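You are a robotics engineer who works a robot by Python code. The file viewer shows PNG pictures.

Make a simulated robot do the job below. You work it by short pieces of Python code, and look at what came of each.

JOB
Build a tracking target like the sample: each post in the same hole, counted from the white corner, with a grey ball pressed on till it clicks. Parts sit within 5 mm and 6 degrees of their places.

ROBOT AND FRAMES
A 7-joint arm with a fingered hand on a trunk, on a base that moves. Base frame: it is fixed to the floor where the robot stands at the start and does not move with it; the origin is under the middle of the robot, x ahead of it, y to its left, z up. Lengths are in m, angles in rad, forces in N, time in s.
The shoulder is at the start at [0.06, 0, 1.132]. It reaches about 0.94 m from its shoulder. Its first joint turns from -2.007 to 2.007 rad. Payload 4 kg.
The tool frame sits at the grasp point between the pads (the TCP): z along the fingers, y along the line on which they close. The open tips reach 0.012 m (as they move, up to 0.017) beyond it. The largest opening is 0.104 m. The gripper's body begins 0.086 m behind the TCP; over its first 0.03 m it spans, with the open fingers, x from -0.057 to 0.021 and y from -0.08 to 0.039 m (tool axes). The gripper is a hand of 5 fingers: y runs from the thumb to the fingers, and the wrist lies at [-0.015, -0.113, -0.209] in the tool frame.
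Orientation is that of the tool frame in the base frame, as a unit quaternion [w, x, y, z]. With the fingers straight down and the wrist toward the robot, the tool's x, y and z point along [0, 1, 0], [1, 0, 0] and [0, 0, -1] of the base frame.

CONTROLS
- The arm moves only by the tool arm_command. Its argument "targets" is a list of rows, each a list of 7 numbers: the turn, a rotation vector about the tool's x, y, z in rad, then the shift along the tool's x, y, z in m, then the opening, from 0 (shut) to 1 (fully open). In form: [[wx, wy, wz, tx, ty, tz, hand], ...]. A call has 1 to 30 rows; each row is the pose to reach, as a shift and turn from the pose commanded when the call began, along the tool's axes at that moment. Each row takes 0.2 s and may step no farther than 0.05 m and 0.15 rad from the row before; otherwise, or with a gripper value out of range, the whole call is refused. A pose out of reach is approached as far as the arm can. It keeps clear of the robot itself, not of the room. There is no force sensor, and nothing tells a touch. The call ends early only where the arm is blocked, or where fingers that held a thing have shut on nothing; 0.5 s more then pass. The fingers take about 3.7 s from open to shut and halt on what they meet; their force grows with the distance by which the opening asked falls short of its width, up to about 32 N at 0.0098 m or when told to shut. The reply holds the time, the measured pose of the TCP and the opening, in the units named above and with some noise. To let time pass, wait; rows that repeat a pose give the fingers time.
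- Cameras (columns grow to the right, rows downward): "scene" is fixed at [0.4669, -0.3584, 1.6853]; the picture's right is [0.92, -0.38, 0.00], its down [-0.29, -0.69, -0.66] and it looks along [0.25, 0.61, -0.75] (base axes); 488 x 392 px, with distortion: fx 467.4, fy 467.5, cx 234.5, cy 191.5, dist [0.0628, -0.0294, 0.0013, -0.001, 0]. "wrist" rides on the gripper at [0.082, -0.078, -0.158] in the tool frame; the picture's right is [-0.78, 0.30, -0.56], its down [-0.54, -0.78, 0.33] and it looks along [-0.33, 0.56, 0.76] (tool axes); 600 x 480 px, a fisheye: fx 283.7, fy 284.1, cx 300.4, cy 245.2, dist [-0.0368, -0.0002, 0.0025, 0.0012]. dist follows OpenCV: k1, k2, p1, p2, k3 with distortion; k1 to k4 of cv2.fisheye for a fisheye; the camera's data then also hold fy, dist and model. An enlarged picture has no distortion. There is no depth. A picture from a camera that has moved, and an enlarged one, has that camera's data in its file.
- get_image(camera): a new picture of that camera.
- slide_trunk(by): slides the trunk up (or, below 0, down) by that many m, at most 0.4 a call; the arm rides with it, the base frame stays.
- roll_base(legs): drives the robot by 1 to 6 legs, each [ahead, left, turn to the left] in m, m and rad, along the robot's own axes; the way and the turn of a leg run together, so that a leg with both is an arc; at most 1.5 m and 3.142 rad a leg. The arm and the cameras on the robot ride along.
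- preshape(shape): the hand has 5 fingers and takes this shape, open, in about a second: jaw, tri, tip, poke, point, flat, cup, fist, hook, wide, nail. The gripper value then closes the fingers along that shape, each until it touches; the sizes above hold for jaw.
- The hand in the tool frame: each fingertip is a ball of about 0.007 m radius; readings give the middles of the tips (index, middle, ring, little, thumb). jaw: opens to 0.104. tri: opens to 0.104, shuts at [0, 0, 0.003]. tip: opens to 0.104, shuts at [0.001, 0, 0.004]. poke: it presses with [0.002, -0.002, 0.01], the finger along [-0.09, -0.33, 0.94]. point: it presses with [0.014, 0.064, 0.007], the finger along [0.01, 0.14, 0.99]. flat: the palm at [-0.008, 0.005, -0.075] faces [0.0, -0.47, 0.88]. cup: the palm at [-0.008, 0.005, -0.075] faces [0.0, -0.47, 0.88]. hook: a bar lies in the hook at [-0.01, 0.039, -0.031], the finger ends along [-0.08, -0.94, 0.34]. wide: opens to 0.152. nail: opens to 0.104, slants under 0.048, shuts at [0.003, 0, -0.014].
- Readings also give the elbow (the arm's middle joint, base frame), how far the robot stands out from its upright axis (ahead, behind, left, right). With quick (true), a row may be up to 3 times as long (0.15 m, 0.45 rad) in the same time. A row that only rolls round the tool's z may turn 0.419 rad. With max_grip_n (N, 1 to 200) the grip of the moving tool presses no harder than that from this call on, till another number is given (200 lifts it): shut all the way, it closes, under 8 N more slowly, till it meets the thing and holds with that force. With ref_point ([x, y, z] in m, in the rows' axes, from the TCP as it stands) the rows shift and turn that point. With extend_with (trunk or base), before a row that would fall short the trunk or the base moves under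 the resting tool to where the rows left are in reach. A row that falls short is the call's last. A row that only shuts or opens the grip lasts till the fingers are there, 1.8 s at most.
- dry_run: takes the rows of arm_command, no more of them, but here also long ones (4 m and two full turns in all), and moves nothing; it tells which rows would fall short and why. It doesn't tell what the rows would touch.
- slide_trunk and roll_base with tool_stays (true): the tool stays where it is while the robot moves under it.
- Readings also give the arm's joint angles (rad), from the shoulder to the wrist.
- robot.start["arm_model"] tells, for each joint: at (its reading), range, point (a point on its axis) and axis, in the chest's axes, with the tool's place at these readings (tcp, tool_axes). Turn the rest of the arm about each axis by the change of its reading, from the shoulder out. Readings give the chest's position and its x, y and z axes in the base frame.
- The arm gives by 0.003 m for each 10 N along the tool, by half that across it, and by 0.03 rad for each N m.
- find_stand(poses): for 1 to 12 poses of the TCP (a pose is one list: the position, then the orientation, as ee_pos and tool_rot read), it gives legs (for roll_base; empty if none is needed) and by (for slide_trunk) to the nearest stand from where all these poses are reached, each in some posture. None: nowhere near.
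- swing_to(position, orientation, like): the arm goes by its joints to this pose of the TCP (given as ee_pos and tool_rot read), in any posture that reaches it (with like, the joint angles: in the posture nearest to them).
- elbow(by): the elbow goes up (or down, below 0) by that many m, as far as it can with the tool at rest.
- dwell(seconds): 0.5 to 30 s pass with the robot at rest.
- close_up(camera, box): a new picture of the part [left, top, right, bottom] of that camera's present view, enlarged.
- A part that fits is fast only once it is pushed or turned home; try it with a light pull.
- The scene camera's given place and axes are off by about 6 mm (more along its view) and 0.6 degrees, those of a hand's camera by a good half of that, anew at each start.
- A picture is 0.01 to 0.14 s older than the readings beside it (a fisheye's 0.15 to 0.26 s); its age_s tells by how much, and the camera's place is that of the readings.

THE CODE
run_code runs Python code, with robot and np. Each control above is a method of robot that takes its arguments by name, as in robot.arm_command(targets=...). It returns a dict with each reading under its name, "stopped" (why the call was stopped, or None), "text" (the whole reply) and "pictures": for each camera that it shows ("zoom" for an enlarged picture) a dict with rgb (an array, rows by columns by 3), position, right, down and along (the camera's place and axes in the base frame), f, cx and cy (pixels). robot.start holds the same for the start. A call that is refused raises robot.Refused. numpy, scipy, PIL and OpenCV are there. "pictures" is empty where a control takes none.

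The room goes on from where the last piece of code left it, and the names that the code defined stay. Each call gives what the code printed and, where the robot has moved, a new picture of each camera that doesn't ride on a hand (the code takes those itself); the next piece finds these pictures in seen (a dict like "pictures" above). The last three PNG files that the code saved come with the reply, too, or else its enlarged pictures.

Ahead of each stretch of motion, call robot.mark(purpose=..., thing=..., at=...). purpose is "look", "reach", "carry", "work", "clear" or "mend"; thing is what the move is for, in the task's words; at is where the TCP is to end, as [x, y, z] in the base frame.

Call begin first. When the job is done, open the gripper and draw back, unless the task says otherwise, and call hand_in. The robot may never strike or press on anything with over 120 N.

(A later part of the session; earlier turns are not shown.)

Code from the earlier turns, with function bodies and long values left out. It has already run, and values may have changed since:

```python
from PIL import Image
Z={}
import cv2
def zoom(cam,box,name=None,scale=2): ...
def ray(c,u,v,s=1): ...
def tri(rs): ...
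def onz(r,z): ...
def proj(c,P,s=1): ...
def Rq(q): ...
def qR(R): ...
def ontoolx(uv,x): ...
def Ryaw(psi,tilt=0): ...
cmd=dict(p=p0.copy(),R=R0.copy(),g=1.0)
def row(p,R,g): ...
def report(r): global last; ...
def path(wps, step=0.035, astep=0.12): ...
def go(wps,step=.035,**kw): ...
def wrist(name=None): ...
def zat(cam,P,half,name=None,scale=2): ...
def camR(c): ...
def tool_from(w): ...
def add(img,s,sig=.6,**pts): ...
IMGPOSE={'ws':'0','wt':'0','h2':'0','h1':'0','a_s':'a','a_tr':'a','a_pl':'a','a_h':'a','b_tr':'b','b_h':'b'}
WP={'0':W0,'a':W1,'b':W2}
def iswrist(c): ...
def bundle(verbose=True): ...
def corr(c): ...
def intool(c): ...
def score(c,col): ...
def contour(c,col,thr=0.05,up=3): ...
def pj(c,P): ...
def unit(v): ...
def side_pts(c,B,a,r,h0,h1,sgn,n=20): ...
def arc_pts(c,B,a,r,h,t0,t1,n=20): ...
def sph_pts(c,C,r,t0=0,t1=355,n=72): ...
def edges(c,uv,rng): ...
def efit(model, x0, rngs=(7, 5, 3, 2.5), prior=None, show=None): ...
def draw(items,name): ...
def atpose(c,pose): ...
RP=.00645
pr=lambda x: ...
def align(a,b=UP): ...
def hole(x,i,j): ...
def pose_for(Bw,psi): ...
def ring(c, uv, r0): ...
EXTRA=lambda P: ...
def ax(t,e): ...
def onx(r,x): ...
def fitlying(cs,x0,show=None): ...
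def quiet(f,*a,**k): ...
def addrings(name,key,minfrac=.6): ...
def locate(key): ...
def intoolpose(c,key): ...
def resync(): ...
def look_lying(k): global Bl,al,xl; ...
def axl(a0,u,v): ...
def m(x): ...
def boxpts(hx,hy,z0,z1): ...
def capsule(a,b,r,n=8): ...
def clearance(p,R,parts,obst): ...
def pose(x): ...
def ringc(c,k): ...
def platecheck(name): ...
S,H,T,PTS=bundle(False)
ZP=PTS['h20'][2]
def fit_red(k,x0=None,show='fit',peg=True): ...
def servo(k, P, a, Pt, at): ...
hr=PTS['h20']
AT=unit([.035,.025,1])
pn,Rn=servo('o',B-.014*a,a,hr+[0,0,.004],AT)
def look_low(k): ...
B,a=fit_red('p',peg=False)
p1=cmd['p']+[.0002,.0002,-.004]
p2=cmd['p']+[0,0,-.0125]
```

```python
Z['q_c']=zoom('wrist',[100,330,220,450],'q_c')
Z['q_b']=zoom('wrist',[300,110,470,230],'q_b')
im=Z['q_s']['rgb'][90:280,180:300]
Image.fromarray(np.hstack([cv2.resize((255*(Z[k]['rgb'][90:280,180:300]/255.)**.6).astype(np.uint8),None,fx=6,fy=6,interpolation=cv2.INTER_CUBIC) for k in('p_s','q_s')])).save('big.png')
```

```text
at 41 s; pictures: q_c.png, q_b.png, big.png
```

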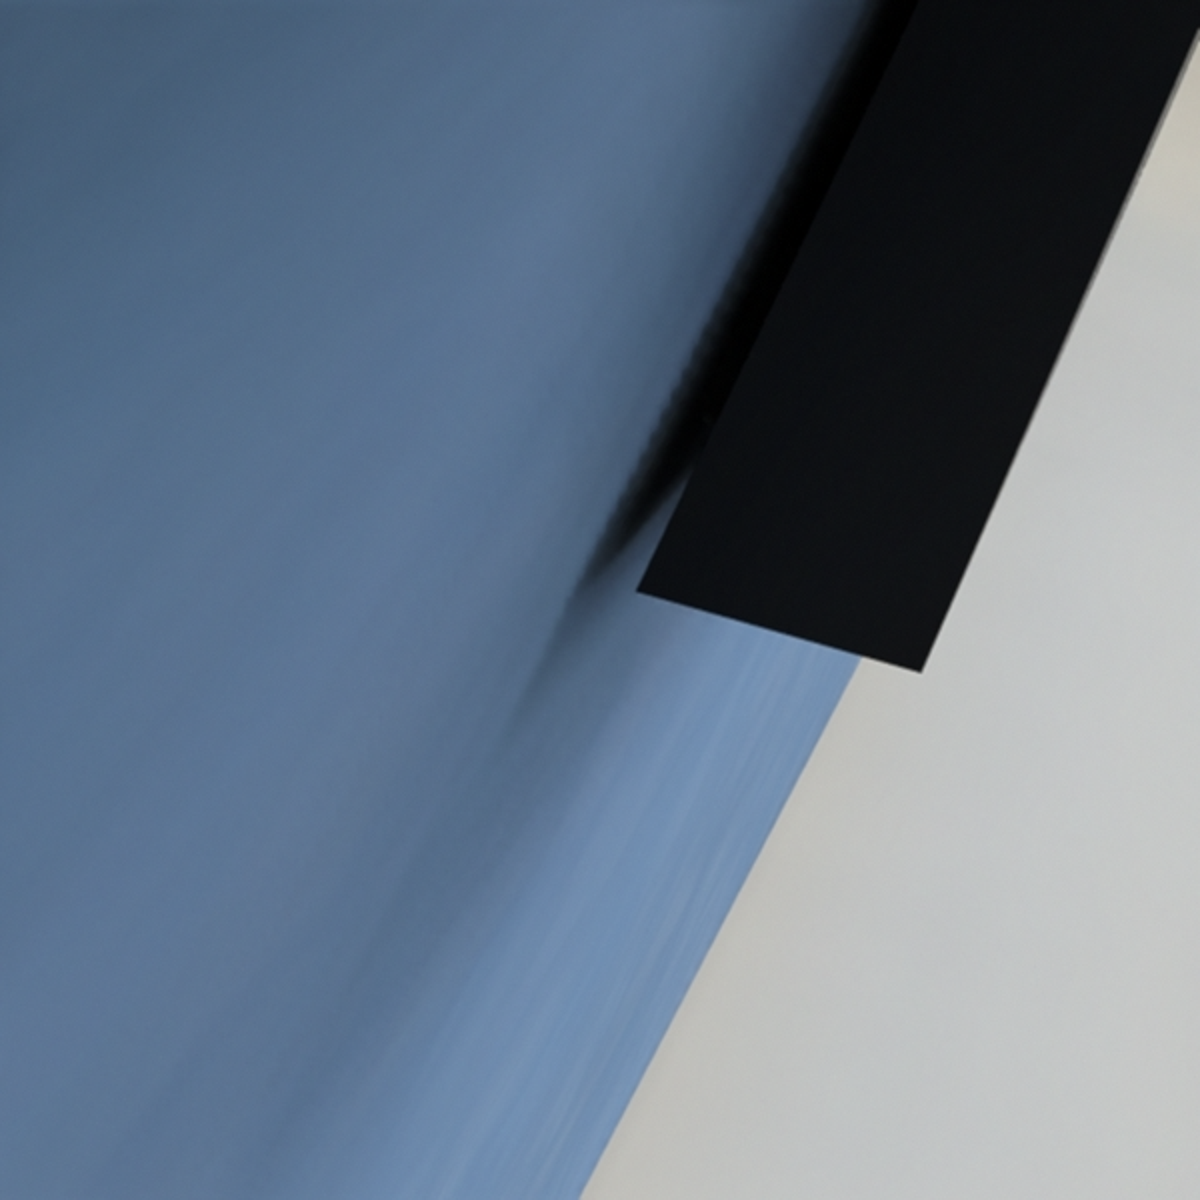

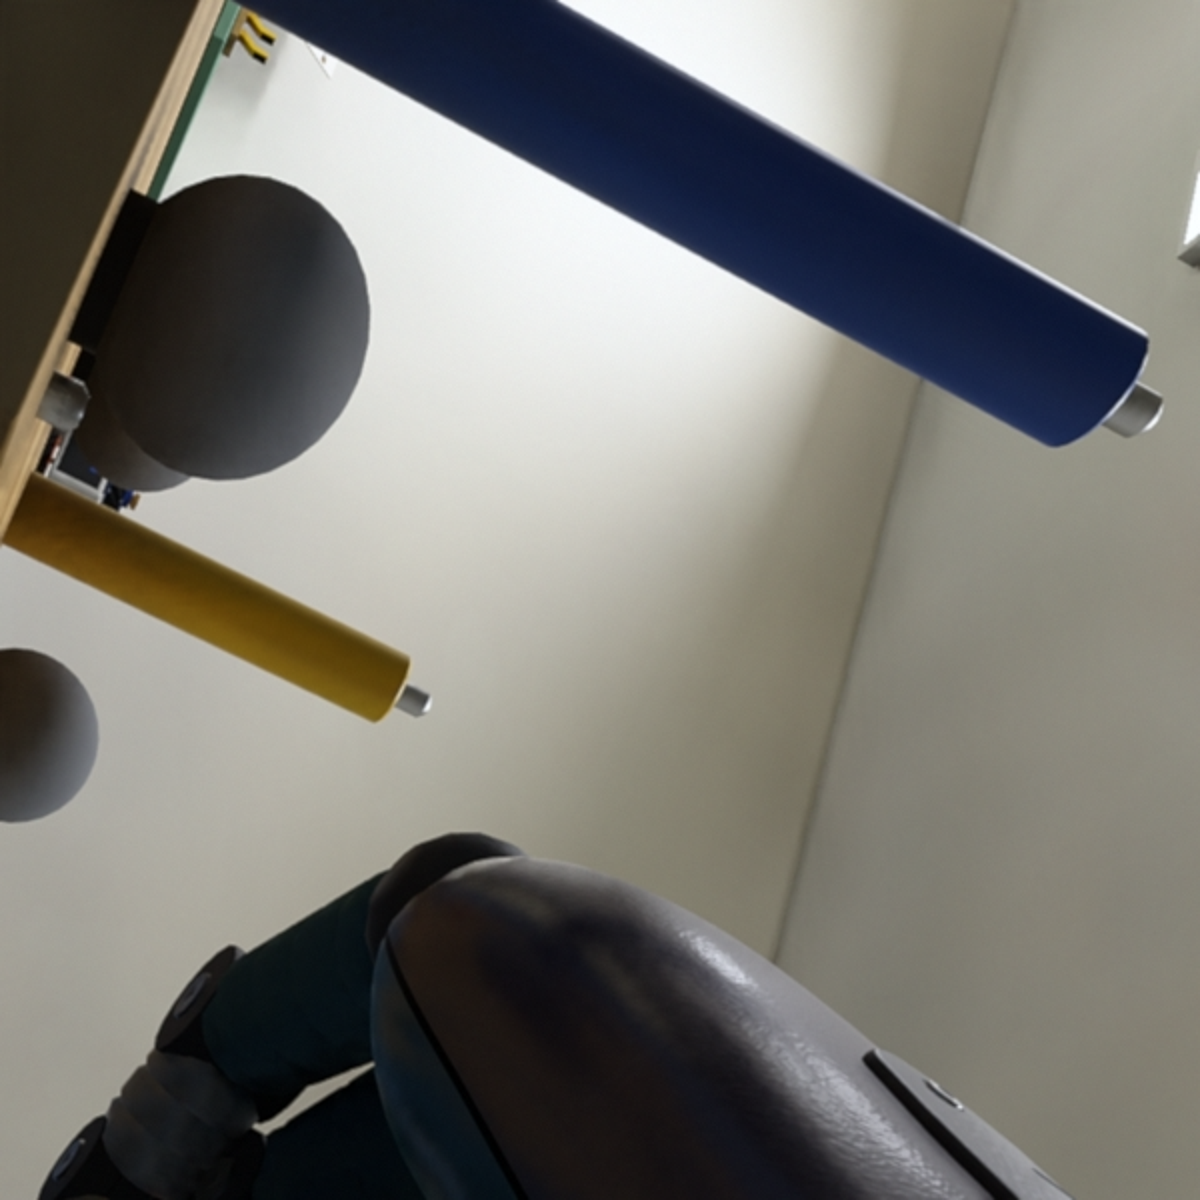

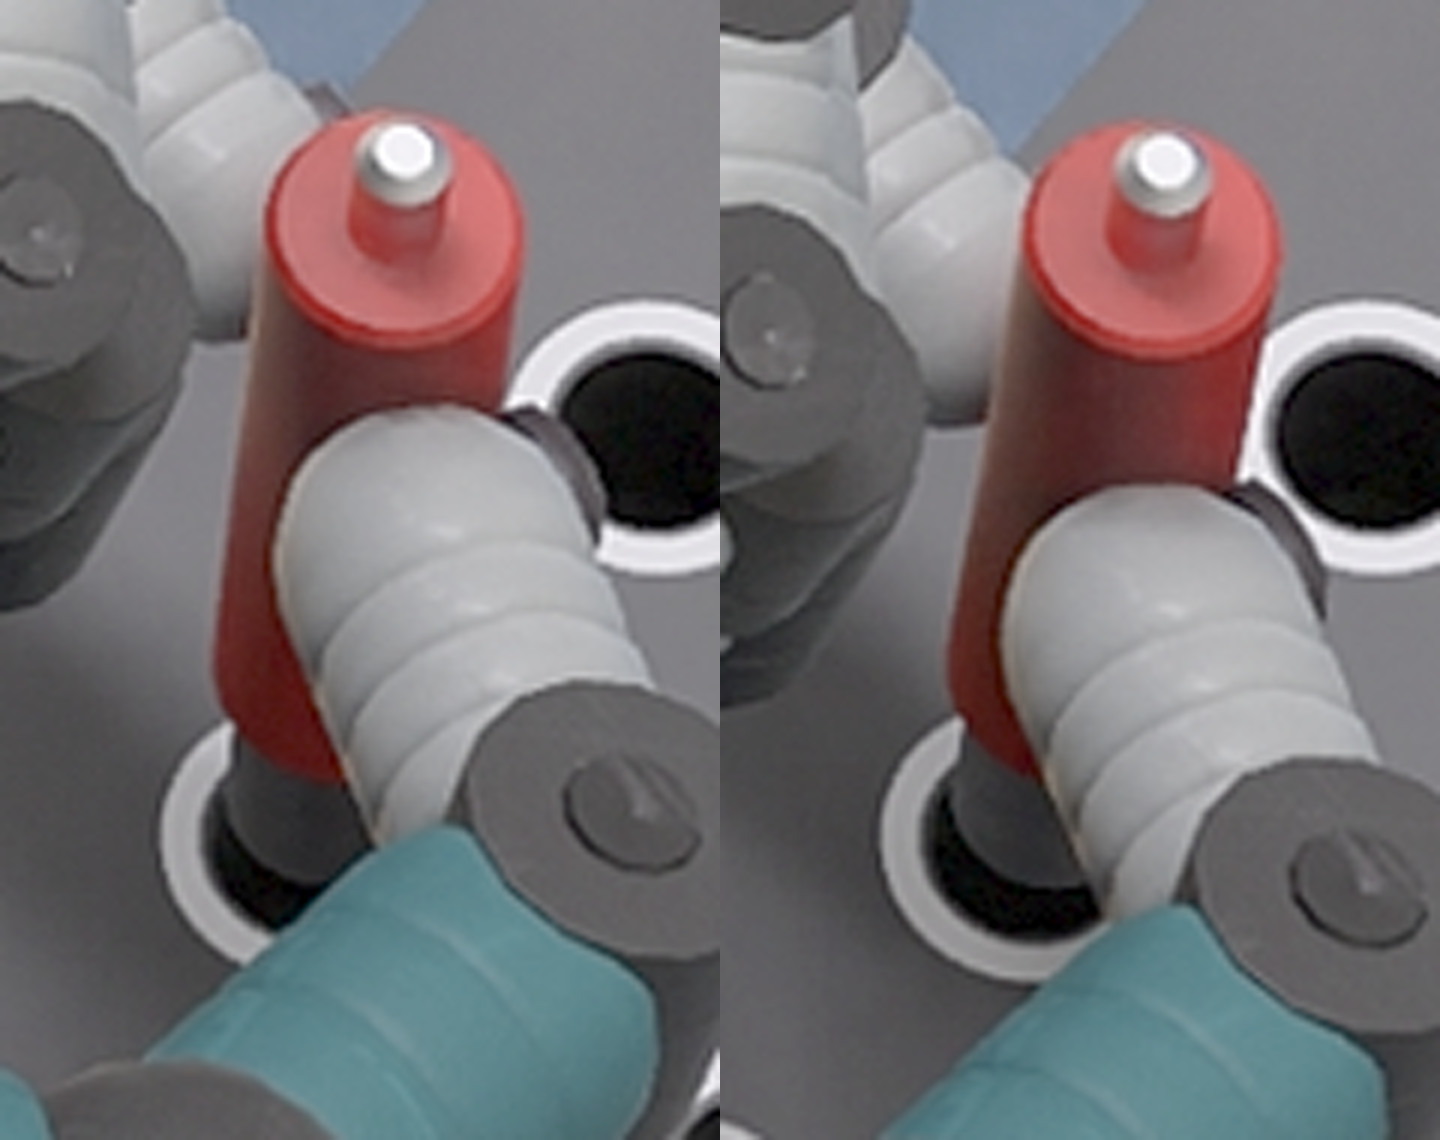

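```python
IMGPOSE.update(q_c='q',q_b='q')
print('pc2',PTS['pc2'],onz(ray(corr(Z['g_s']),243,589,2),ZP))
PTS['pc3']=onz(ray(corr(Z['f_s']),513.5,710,2),ZP);print(PTS['pc3'])
add('q_w',2,.5,pc2=(654,99),srb=(695,502));add('q_c',2,1.5,pc3=(921,672));add('q_b',2,1.5,yelpin=(428,706),bluepin=(1153,417))
locate('q');print('cam',atpose(Z['q_w'],T['q'])['position'])
for k in 'opq': Z[k+'_s']['rgb0']=Z[k+'_s']['rgb'];Z[k+'_s']['rgb']=(255*(Z[k+'_s']['rgb']/255.)**.6).astype(np.uint8)
def fit_red(k,x0,show='fit',hi=.024):
    cw=atpose(Z[k+'_w'],T[k]);cs=corr(Z[k+'_s']);p,R=T[k]
    def m(x):
        B=x[:3];a=unit([x[3],x[4],1]);r=x[5];rp=.00495;l=x[6];L=x[7]
        o=[(cw,side_pts(cw,B,a,r,.001,hi,s)) for s in(1,-1)]+[(cw,arc_pts(cw,B,a,r,0,-60,60)),(cw,arc_pts(cw,B,a,r-.0003,L,-60,60)),(cw,arc_pts(cw,B,a,rp,-l,-60,60))]
        return o+[(cs,side_pts(cs,B,a,r,.002,.042,-1,30)),(cs,side_pts(cs,B,a,r,.032,.043,1,10)),(cs,arc_pts(cs,B,a,r-.0002,L-.0003,95,150,10)),(cs,arc_pts(cs,B,a,r-.0002,L-.0003,210,265,10)),
           (cs,arc_pts(cs,B,a,rp,-l,-80,0,15)),(cs,arc_pts(cs,B,a,r,0,-80,0,15))]
    x=efit(m,x0,show=show,rngs=(5,4,3,2,2));a=unit([x[3],x[4],1])
    print('lean deg',np.degrees(x[3:5]),'peg tip - hole mm',(x[:3]-.015*a-PTS['h20'])*1e3,'in tool',R.T@(x[:3]-p),R.T@a)
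    return x[:3],a
fit_red('p',[.6737,.0197,.8629,.05,.035,RP,.0137,.045],'fit2')
B,a=fit_red('q',[.6755,.0207,.8607,.08,.03,RP,.0137,.045],hi=.018)
```

```text
pc2 [0.6128 0.0149 0.8446] [0.6124 0.014  0.8452]
[ 0.6646 -0.0815  0.8452]
locate q vs reading [ 0.2678  0.2733 -0.3485] [-0.0002 -0.1731  0.0865] rms 0.7 vs cmd [ 2.7344 -0.6157  2.1981]
cam [ 0.5236 -0.0761  0.8454]
fit [0.6736 0.0196 0.863  0.0365 0.0245 0.0064 0.0137 0.0448] sd(1px) [0.0777 0.0743 0.0582 2.9633 3.6083 0.0306 0.0662 0.1029] med 0.2 n 190
lean deg [2.0939 1.4063] peg tip - hole mm [0.3285 0.1494 2.8274] in tool [ 0.0338 -0.0029 -0.0039] [-0.9683  0.0541 -0.2439]
fit [0.675  0.0205 0.8596 0.0547 0.0049 0.0064 0.0137 0.0456] sd(1px) [0.0596 0.0578 0.0638 2.7438 3.5707 0.0275 0.0692 0.1175] med 0.12 n 186
lean deg [3.1343 0.2827] peg tip - hole mm [ 1.412   1.3766 -0.4879] in tool [ 0.0266 -0.0018 -0.0056] [-0.9744  0.0358 -0.2218]
at 41 s; pictures: fit2.png, fit.png
```

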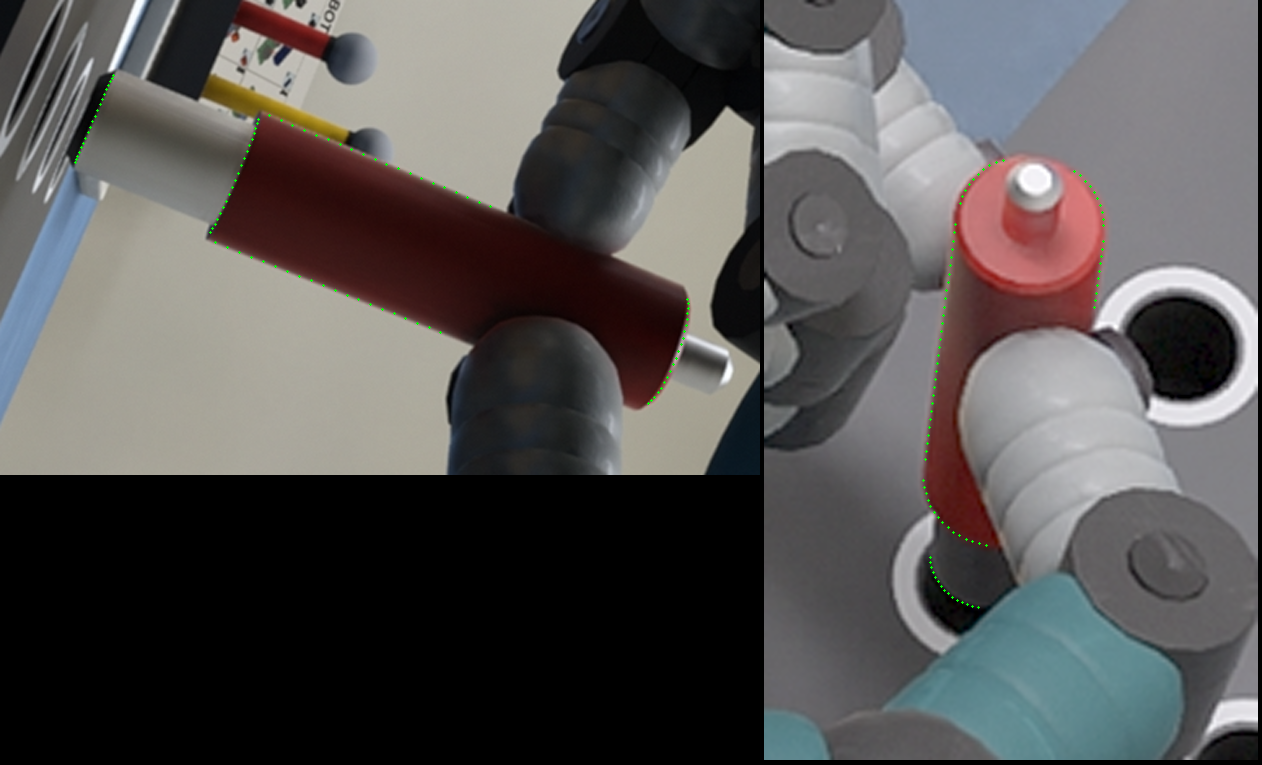

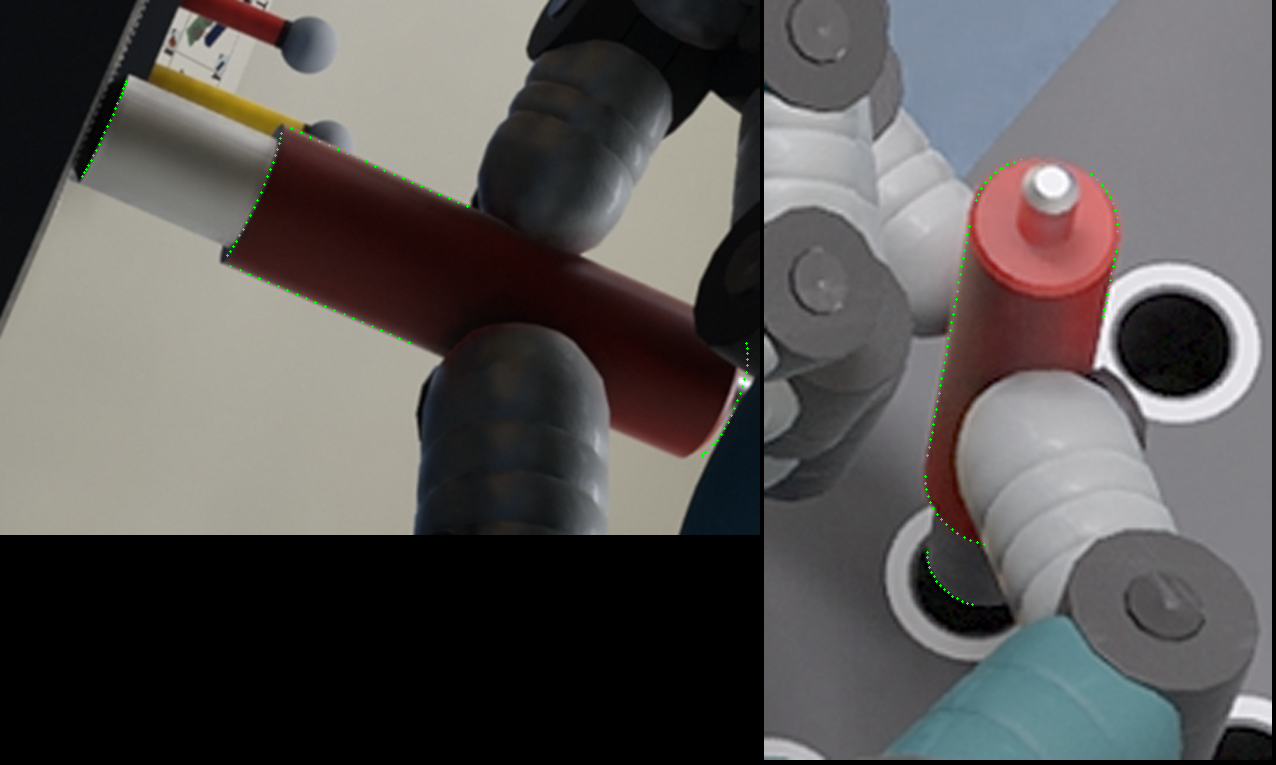

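```python
pn,Rn=servo('q',B-.015*a,a,B-.015*a+[-.0011,-.0012,.0032],unit([.05,.03,1]))
robot.mark(purpose='mend',thing='red post',at=list(map(float,pn)))
go([(cmd['p']+[0,0,.003],None,0,-1),(pn,Rn,0,-2)])
look_low('r')
Z['r_c']=zoom('wrist',[100,330,220,450],'r_c')
```

```text
t 41.5 stopped None pos [0.684, 0.023, 0.8839] err mm [ 0.5043 -0.4844 -0.8288] roterr deg [ 0.2843  0.0641 -0.3452] w 0.0071
 tips [[0.0039, 0.0088, -0.014], [-0.0089, -0.0029, -0.0569], [-0.0249, -0.0055, -0.0641], [-0.0377, -0.0057, -0.0703], [0.0024, -0.0131, -0.0154]] q [0.056, 1.164, -0.265, 1.588, -1.025, -1.337, -0.902]
at 41 s; pictures: scene, r_w.png, r_s.png, r_c.png
```

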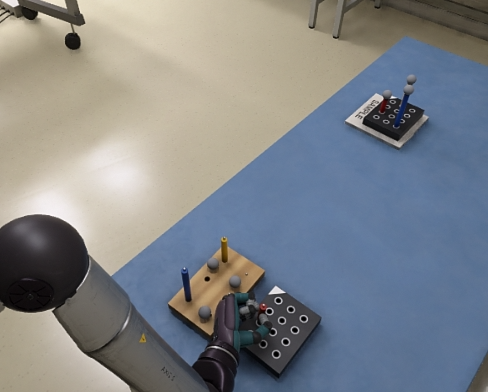

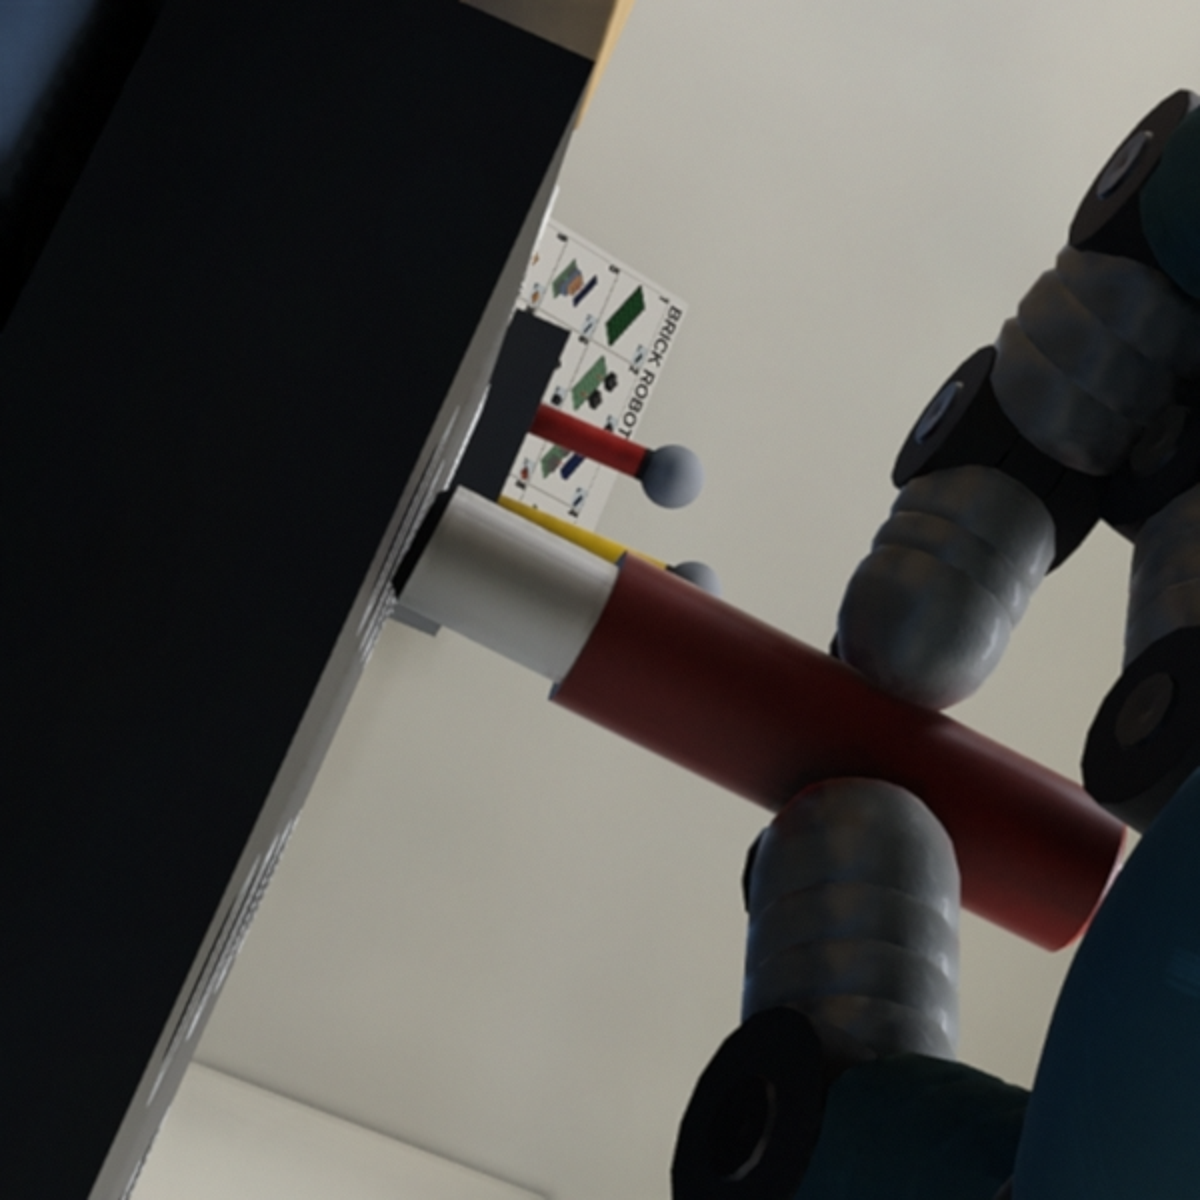

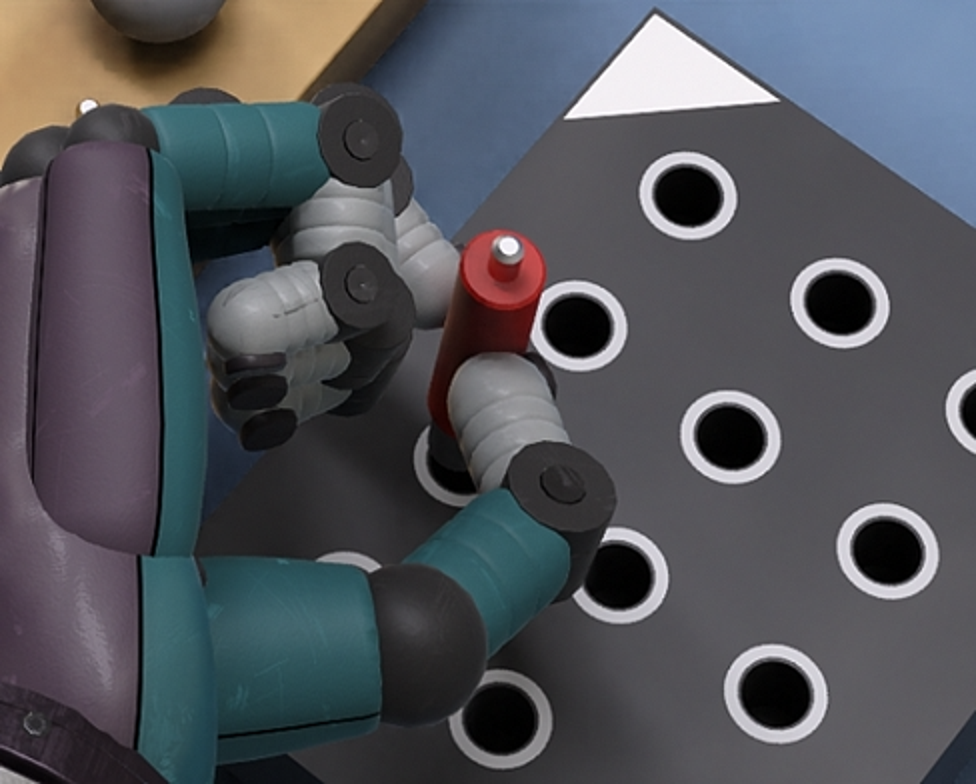

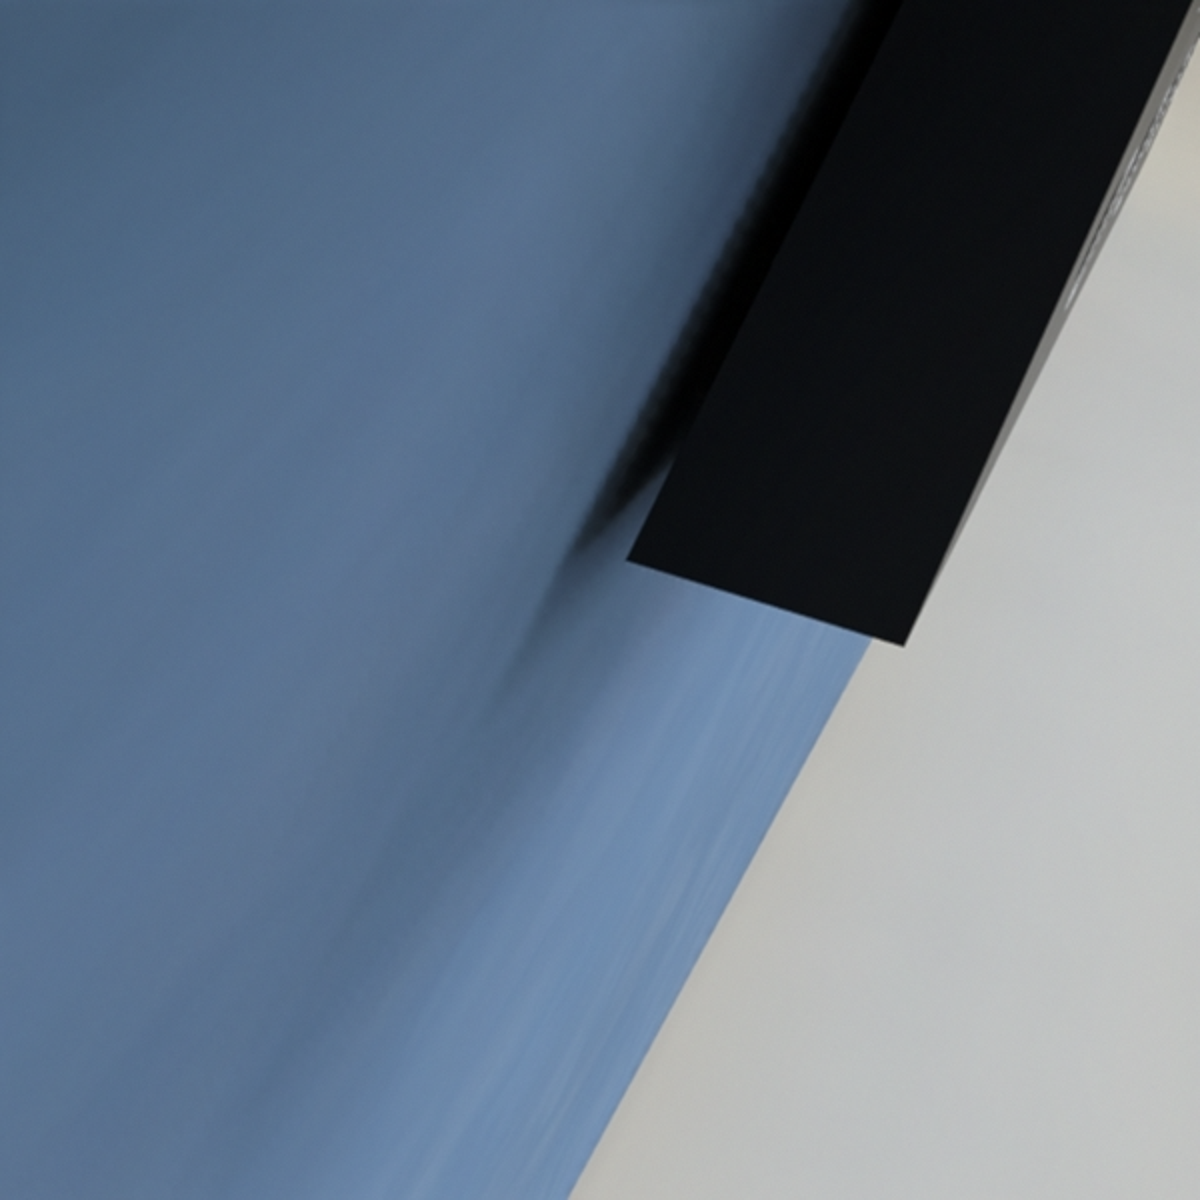

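```python
def gam(c,g=.6):
    if 'rgb0' not in c: c['rgb0']=c['rgb'];c['rgb']=(255*(c['rgb']/255.)**g).astype(np.uint8)
IMGPOSE.update(r_c='r')
add('r_w',2,.5,pc2=(594,63),srb=(671,476));add('r_c',2,1.5,pc3=(904,646));locate('r');print('cam',atpose(Z['r_w'],T['r'])['position'])
def fit_red(k,x0,show='fit',hi=.018,peg=True):
    gam(Z[k+'_s'])
    cw=atpose(Z[k+'_w'],T[k]);cs=corr(Z[k+'_s']);p,R=T[k]
    def m(x):
        B=x[:3];a=unit([x[3],x[4],1]);r=.0064;rp=.00495;l=.0137;L=.0448
        o=[(cw,side_pts(cw,B,a,r,.001,hi,s)) for s in(1,-1)]+[(cw,side_pts(cw,B,a,r,.035,.041,s,8)) for s in(1,-1)]+[(cw,arc_pts(cw,B,a,r,0,-60,60))]
        if peg: o+=[(cw,arc_pts(cw,B,a,rp,-l,-60,60)),(cs,arc_pts(cs,B,a,rp,-l,-80,0,15))]
        return o+[(cs,side_pts(cs,B,a,r,.002,.042,-1,30)),(cs,side_pts(cs,B,a,r,.032,.043,1,10)),(cs,arc_pts(cs,B,a,r-.0002,L-.0003,95,150,10)),(cs,arc_pts(cs,B,a,r-.0002,L-.0003,210,265,10)),
           (cs,arc_pts(cs,B,a,r,0,-80,-20,15))]
    x=efit(m,x0,show=show,rngs=(7,5,4,3,2,2));a=unit([x[3],x[4],1])
    print('lean deg',np.degrees(x[3:5]),'peg tip - hole mm',(x[:3]-.015*a-PTS['h20'])*1e3,'in tool',R.T@(x[:3]-p),R.T@a)
    return x[:3],a
B,a=fit_red('r',[.6737,.0209,.8597,.06,-.04])
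```

```text
locate r vs reading [ 0.7419 -0.7891  0.2815] [ 0.2056 -0.3088  0.0338] rms 1.01 vs cmd [ 2.7723 -0.6665 -0.5663]
cam [ 0.5222 -0.0769  0.8481]
fit [ 0.674   0.0206  0.8601  0.0616 -0.0425] sd(1px) [0.1376 0.0919 0.0424 4.9248 3.9517] med 0.43 n 186
lean deg [ 3.5304 -2.4327] peg tip - hole mm [ 0.2768  2.2316 -0.0585] in tool [ 0.0266 -0.001  -0.0052] [-0.9736 -0.0303 -0.2261]
at 41 s; pictures: fit.png
```

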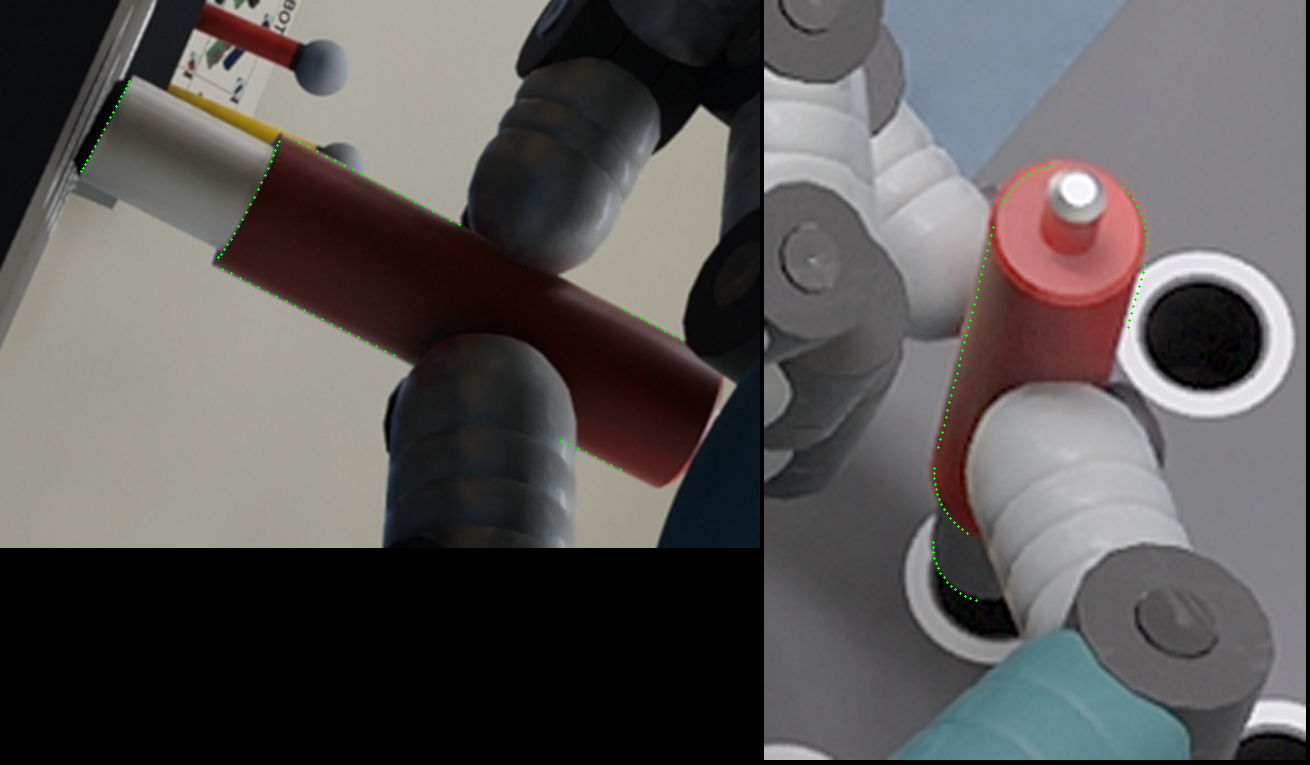

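```python
pn=cmd['p']+[0,0,.0025]
robot.mark(purpose='mend',thing='red post',at=list(map(float,pn)))
go([(pn,None,0,-1)])
look_low('s')
Z['s_c']=zoom('wrist',[100,330,220,450],'s_c')
```

```text
t 42.0 stopped None pos [0.6844, 0.0249, 0.8878] err mm [0.9043 1.4156 0.5712] roterr deg [ 0.2843  0.0641 -0.3452] w 0.0071
 tips [[0.0039, 0.0088, -0.014], [-0.0089, -0.0029, -0.0569], [-0.0249, -0.0055, -0.0641], [-0.0377, -0.0057, -0.0703], [0.0024, -0.0131, -0.0154]] q [0.054, 1.155, -0.265, 1.593, -1.026, -1.335, -0.901]
at 42 s; pictures: scene, s_w.png, s_s.png, s_c.png
```

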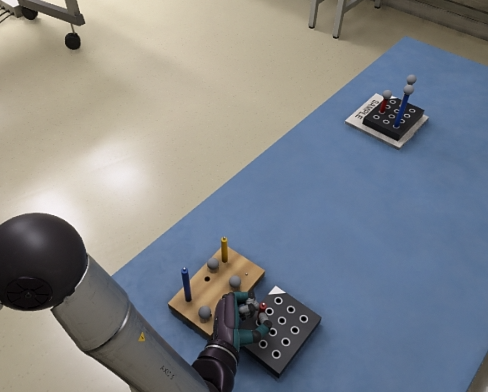

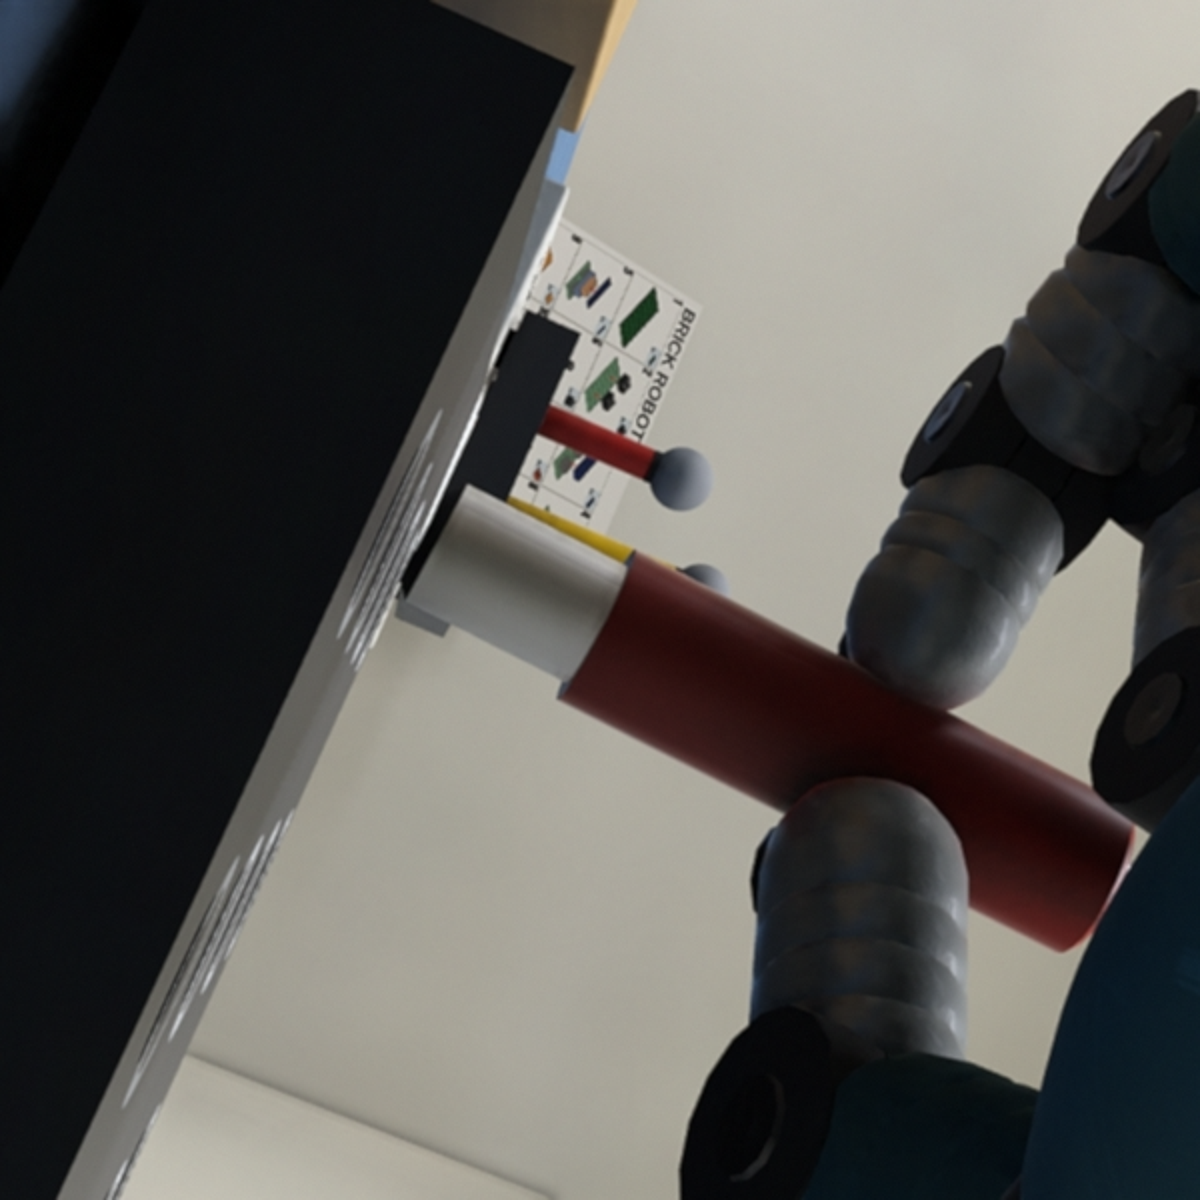

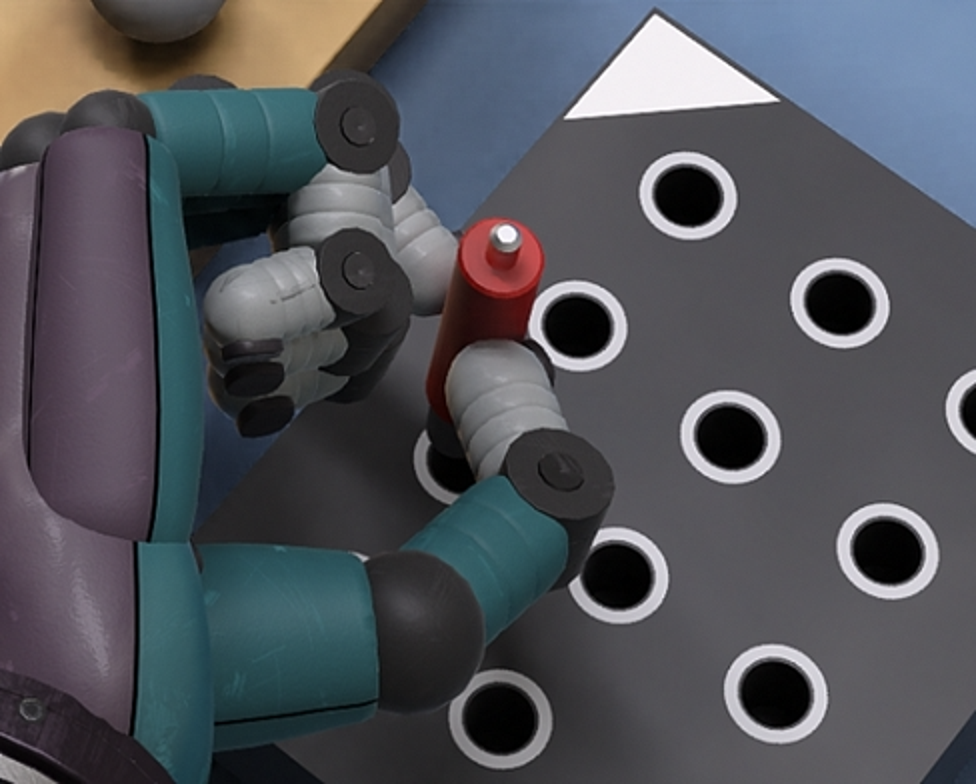

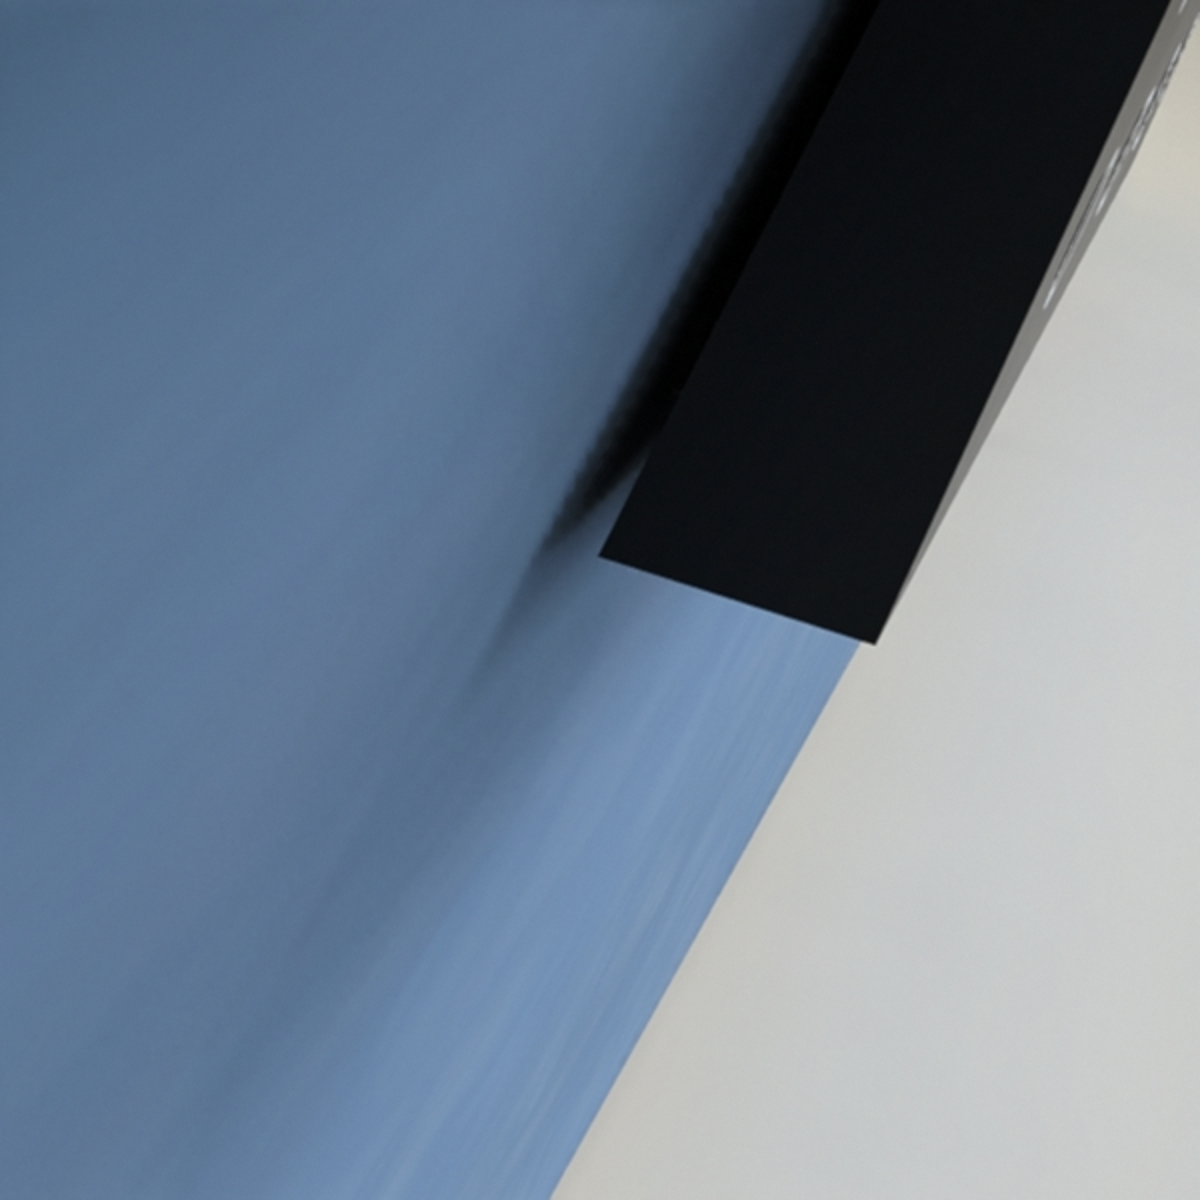

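```python
IMGPOSE.update(s_c='s')
add('s_w',2,.5,pc2=(574,66),srb=(681,478));add('s_c',2,1.,pc3=(876,645))
add('s_w',2,1.,h30=((442+338)/2,(409+640)/2),h31=((239+123)/2,(854+1108)/2))
add('f_pl',2,.6,pc2=(367,891),pc3=(924,821.5));add('g_s',2,.8,pc2=(243,589));add('f_s',2,.8,pc3=(513.5,710),pc2=(202.5,467))
S,H,T,PTS=bundle(False);ZP=PTS['h20'][2];print(H[0],PTS['h20'],PTS['pc2'],PTS['pc3']);locate('s');print('cam',atpose(Z['s_w'],T['s'])['position'])
B,a=fit_red('s',[.674,.021,.862,.065,-.04])
```

```text
[ 0.0825 -0.0778 -0.159 ] [0.6726 0.019  0.8452] [0.6124 0.0147 0.8448] [ 0.6645 -0.0815  0.8451]
locate s vs reading [-0.6956 -0.3408 -0.9401] [ 0.0462 -0.045   0.0106] rms 0.37 vs cmd [ 1.8845 -0.0128 -1.5667]
cam [ 0.5213 -0.0763  0.8502]
fit [ 0.6739  0.0216  0.8616  0.0546 -0.0456] sd(1px) [0.1288 0.0957 0.0446 5.6164 4.3687] med 0.32 n 186
lean deg [ 3.1271 -2.6154] peg tip - hole mm [0.4961 3.2836 1.4208] in tool [ 0.0264 -0.0007 -0.0043] [-0.9711 -0.0365 -0.236 ]
at 42 s; pictures: fit.png
```

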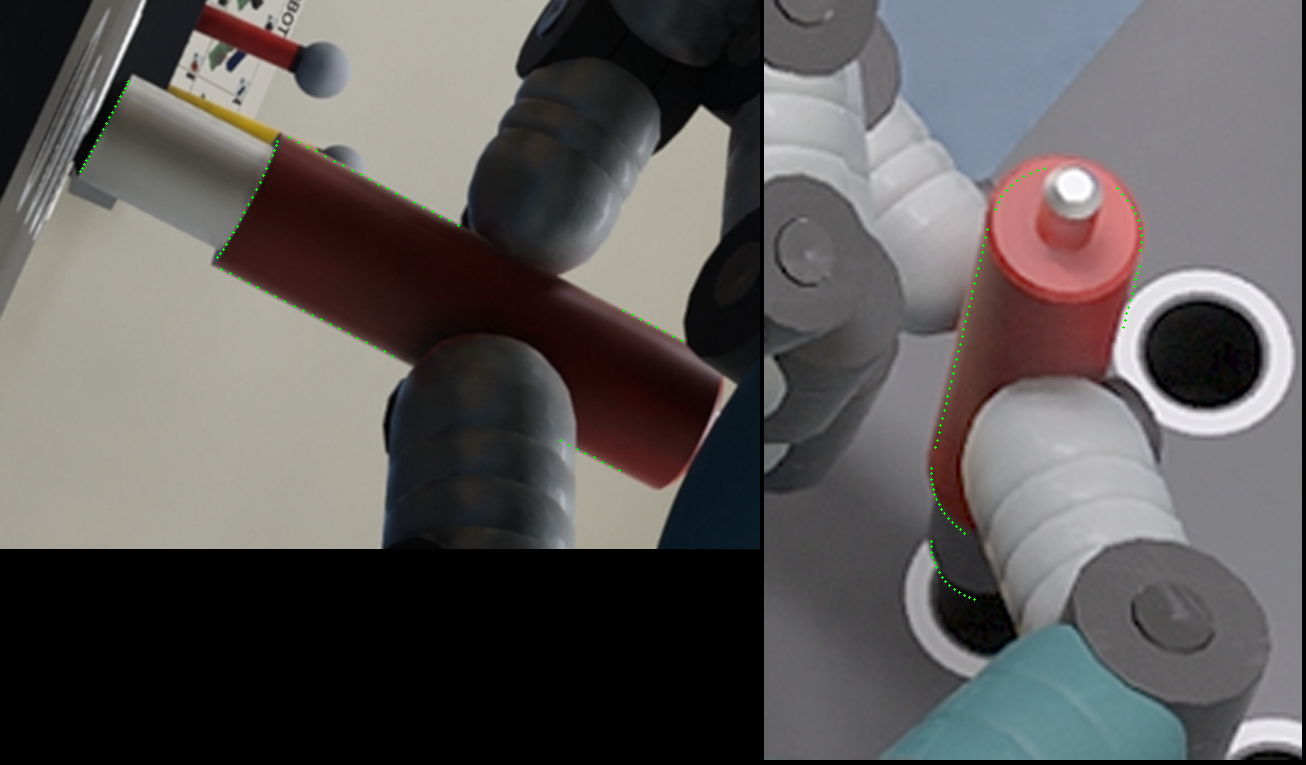

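```python
hr=PTS['h20']
pn,Rn=servo('s',B-.015*a,a,hr+[-.0001,-.0003,.0005],unit([.035,.017,1]))
robot.mark(purpose='mend',thing='red post',at=list(map(float,pn)))
HOLD=(None,None,None,-1)
go([(pn,Rn,0,-3),HOLD,HOLD])
look_low('t')
Z['t_c']=zoom('wrist',[100,330,220,450],'t_c')
```

```text
t 43.1 stopped None pos [0.6829, 0.022, 0.8857] err mm [ 0.7699 -0.3737 -0.6919] roterr deg [-0.0107  0.1057 -0.0021] w 0.0071
 tips [[0.0039, 0.0088, -0.014], [-0.0089, -0.0029, -0.0569], [-0.0249, -0.0055, -0.0641], [-0.0377, -0.0057, -0.0703], [0.0024, -0.0131, -0.0154]] q [0.035, 1.143, -0.286, 1.611, -1.025, -1.312, -0.953]
at 43 s; pictures: scene, t_w.png, t_s.png, t_c.png
```

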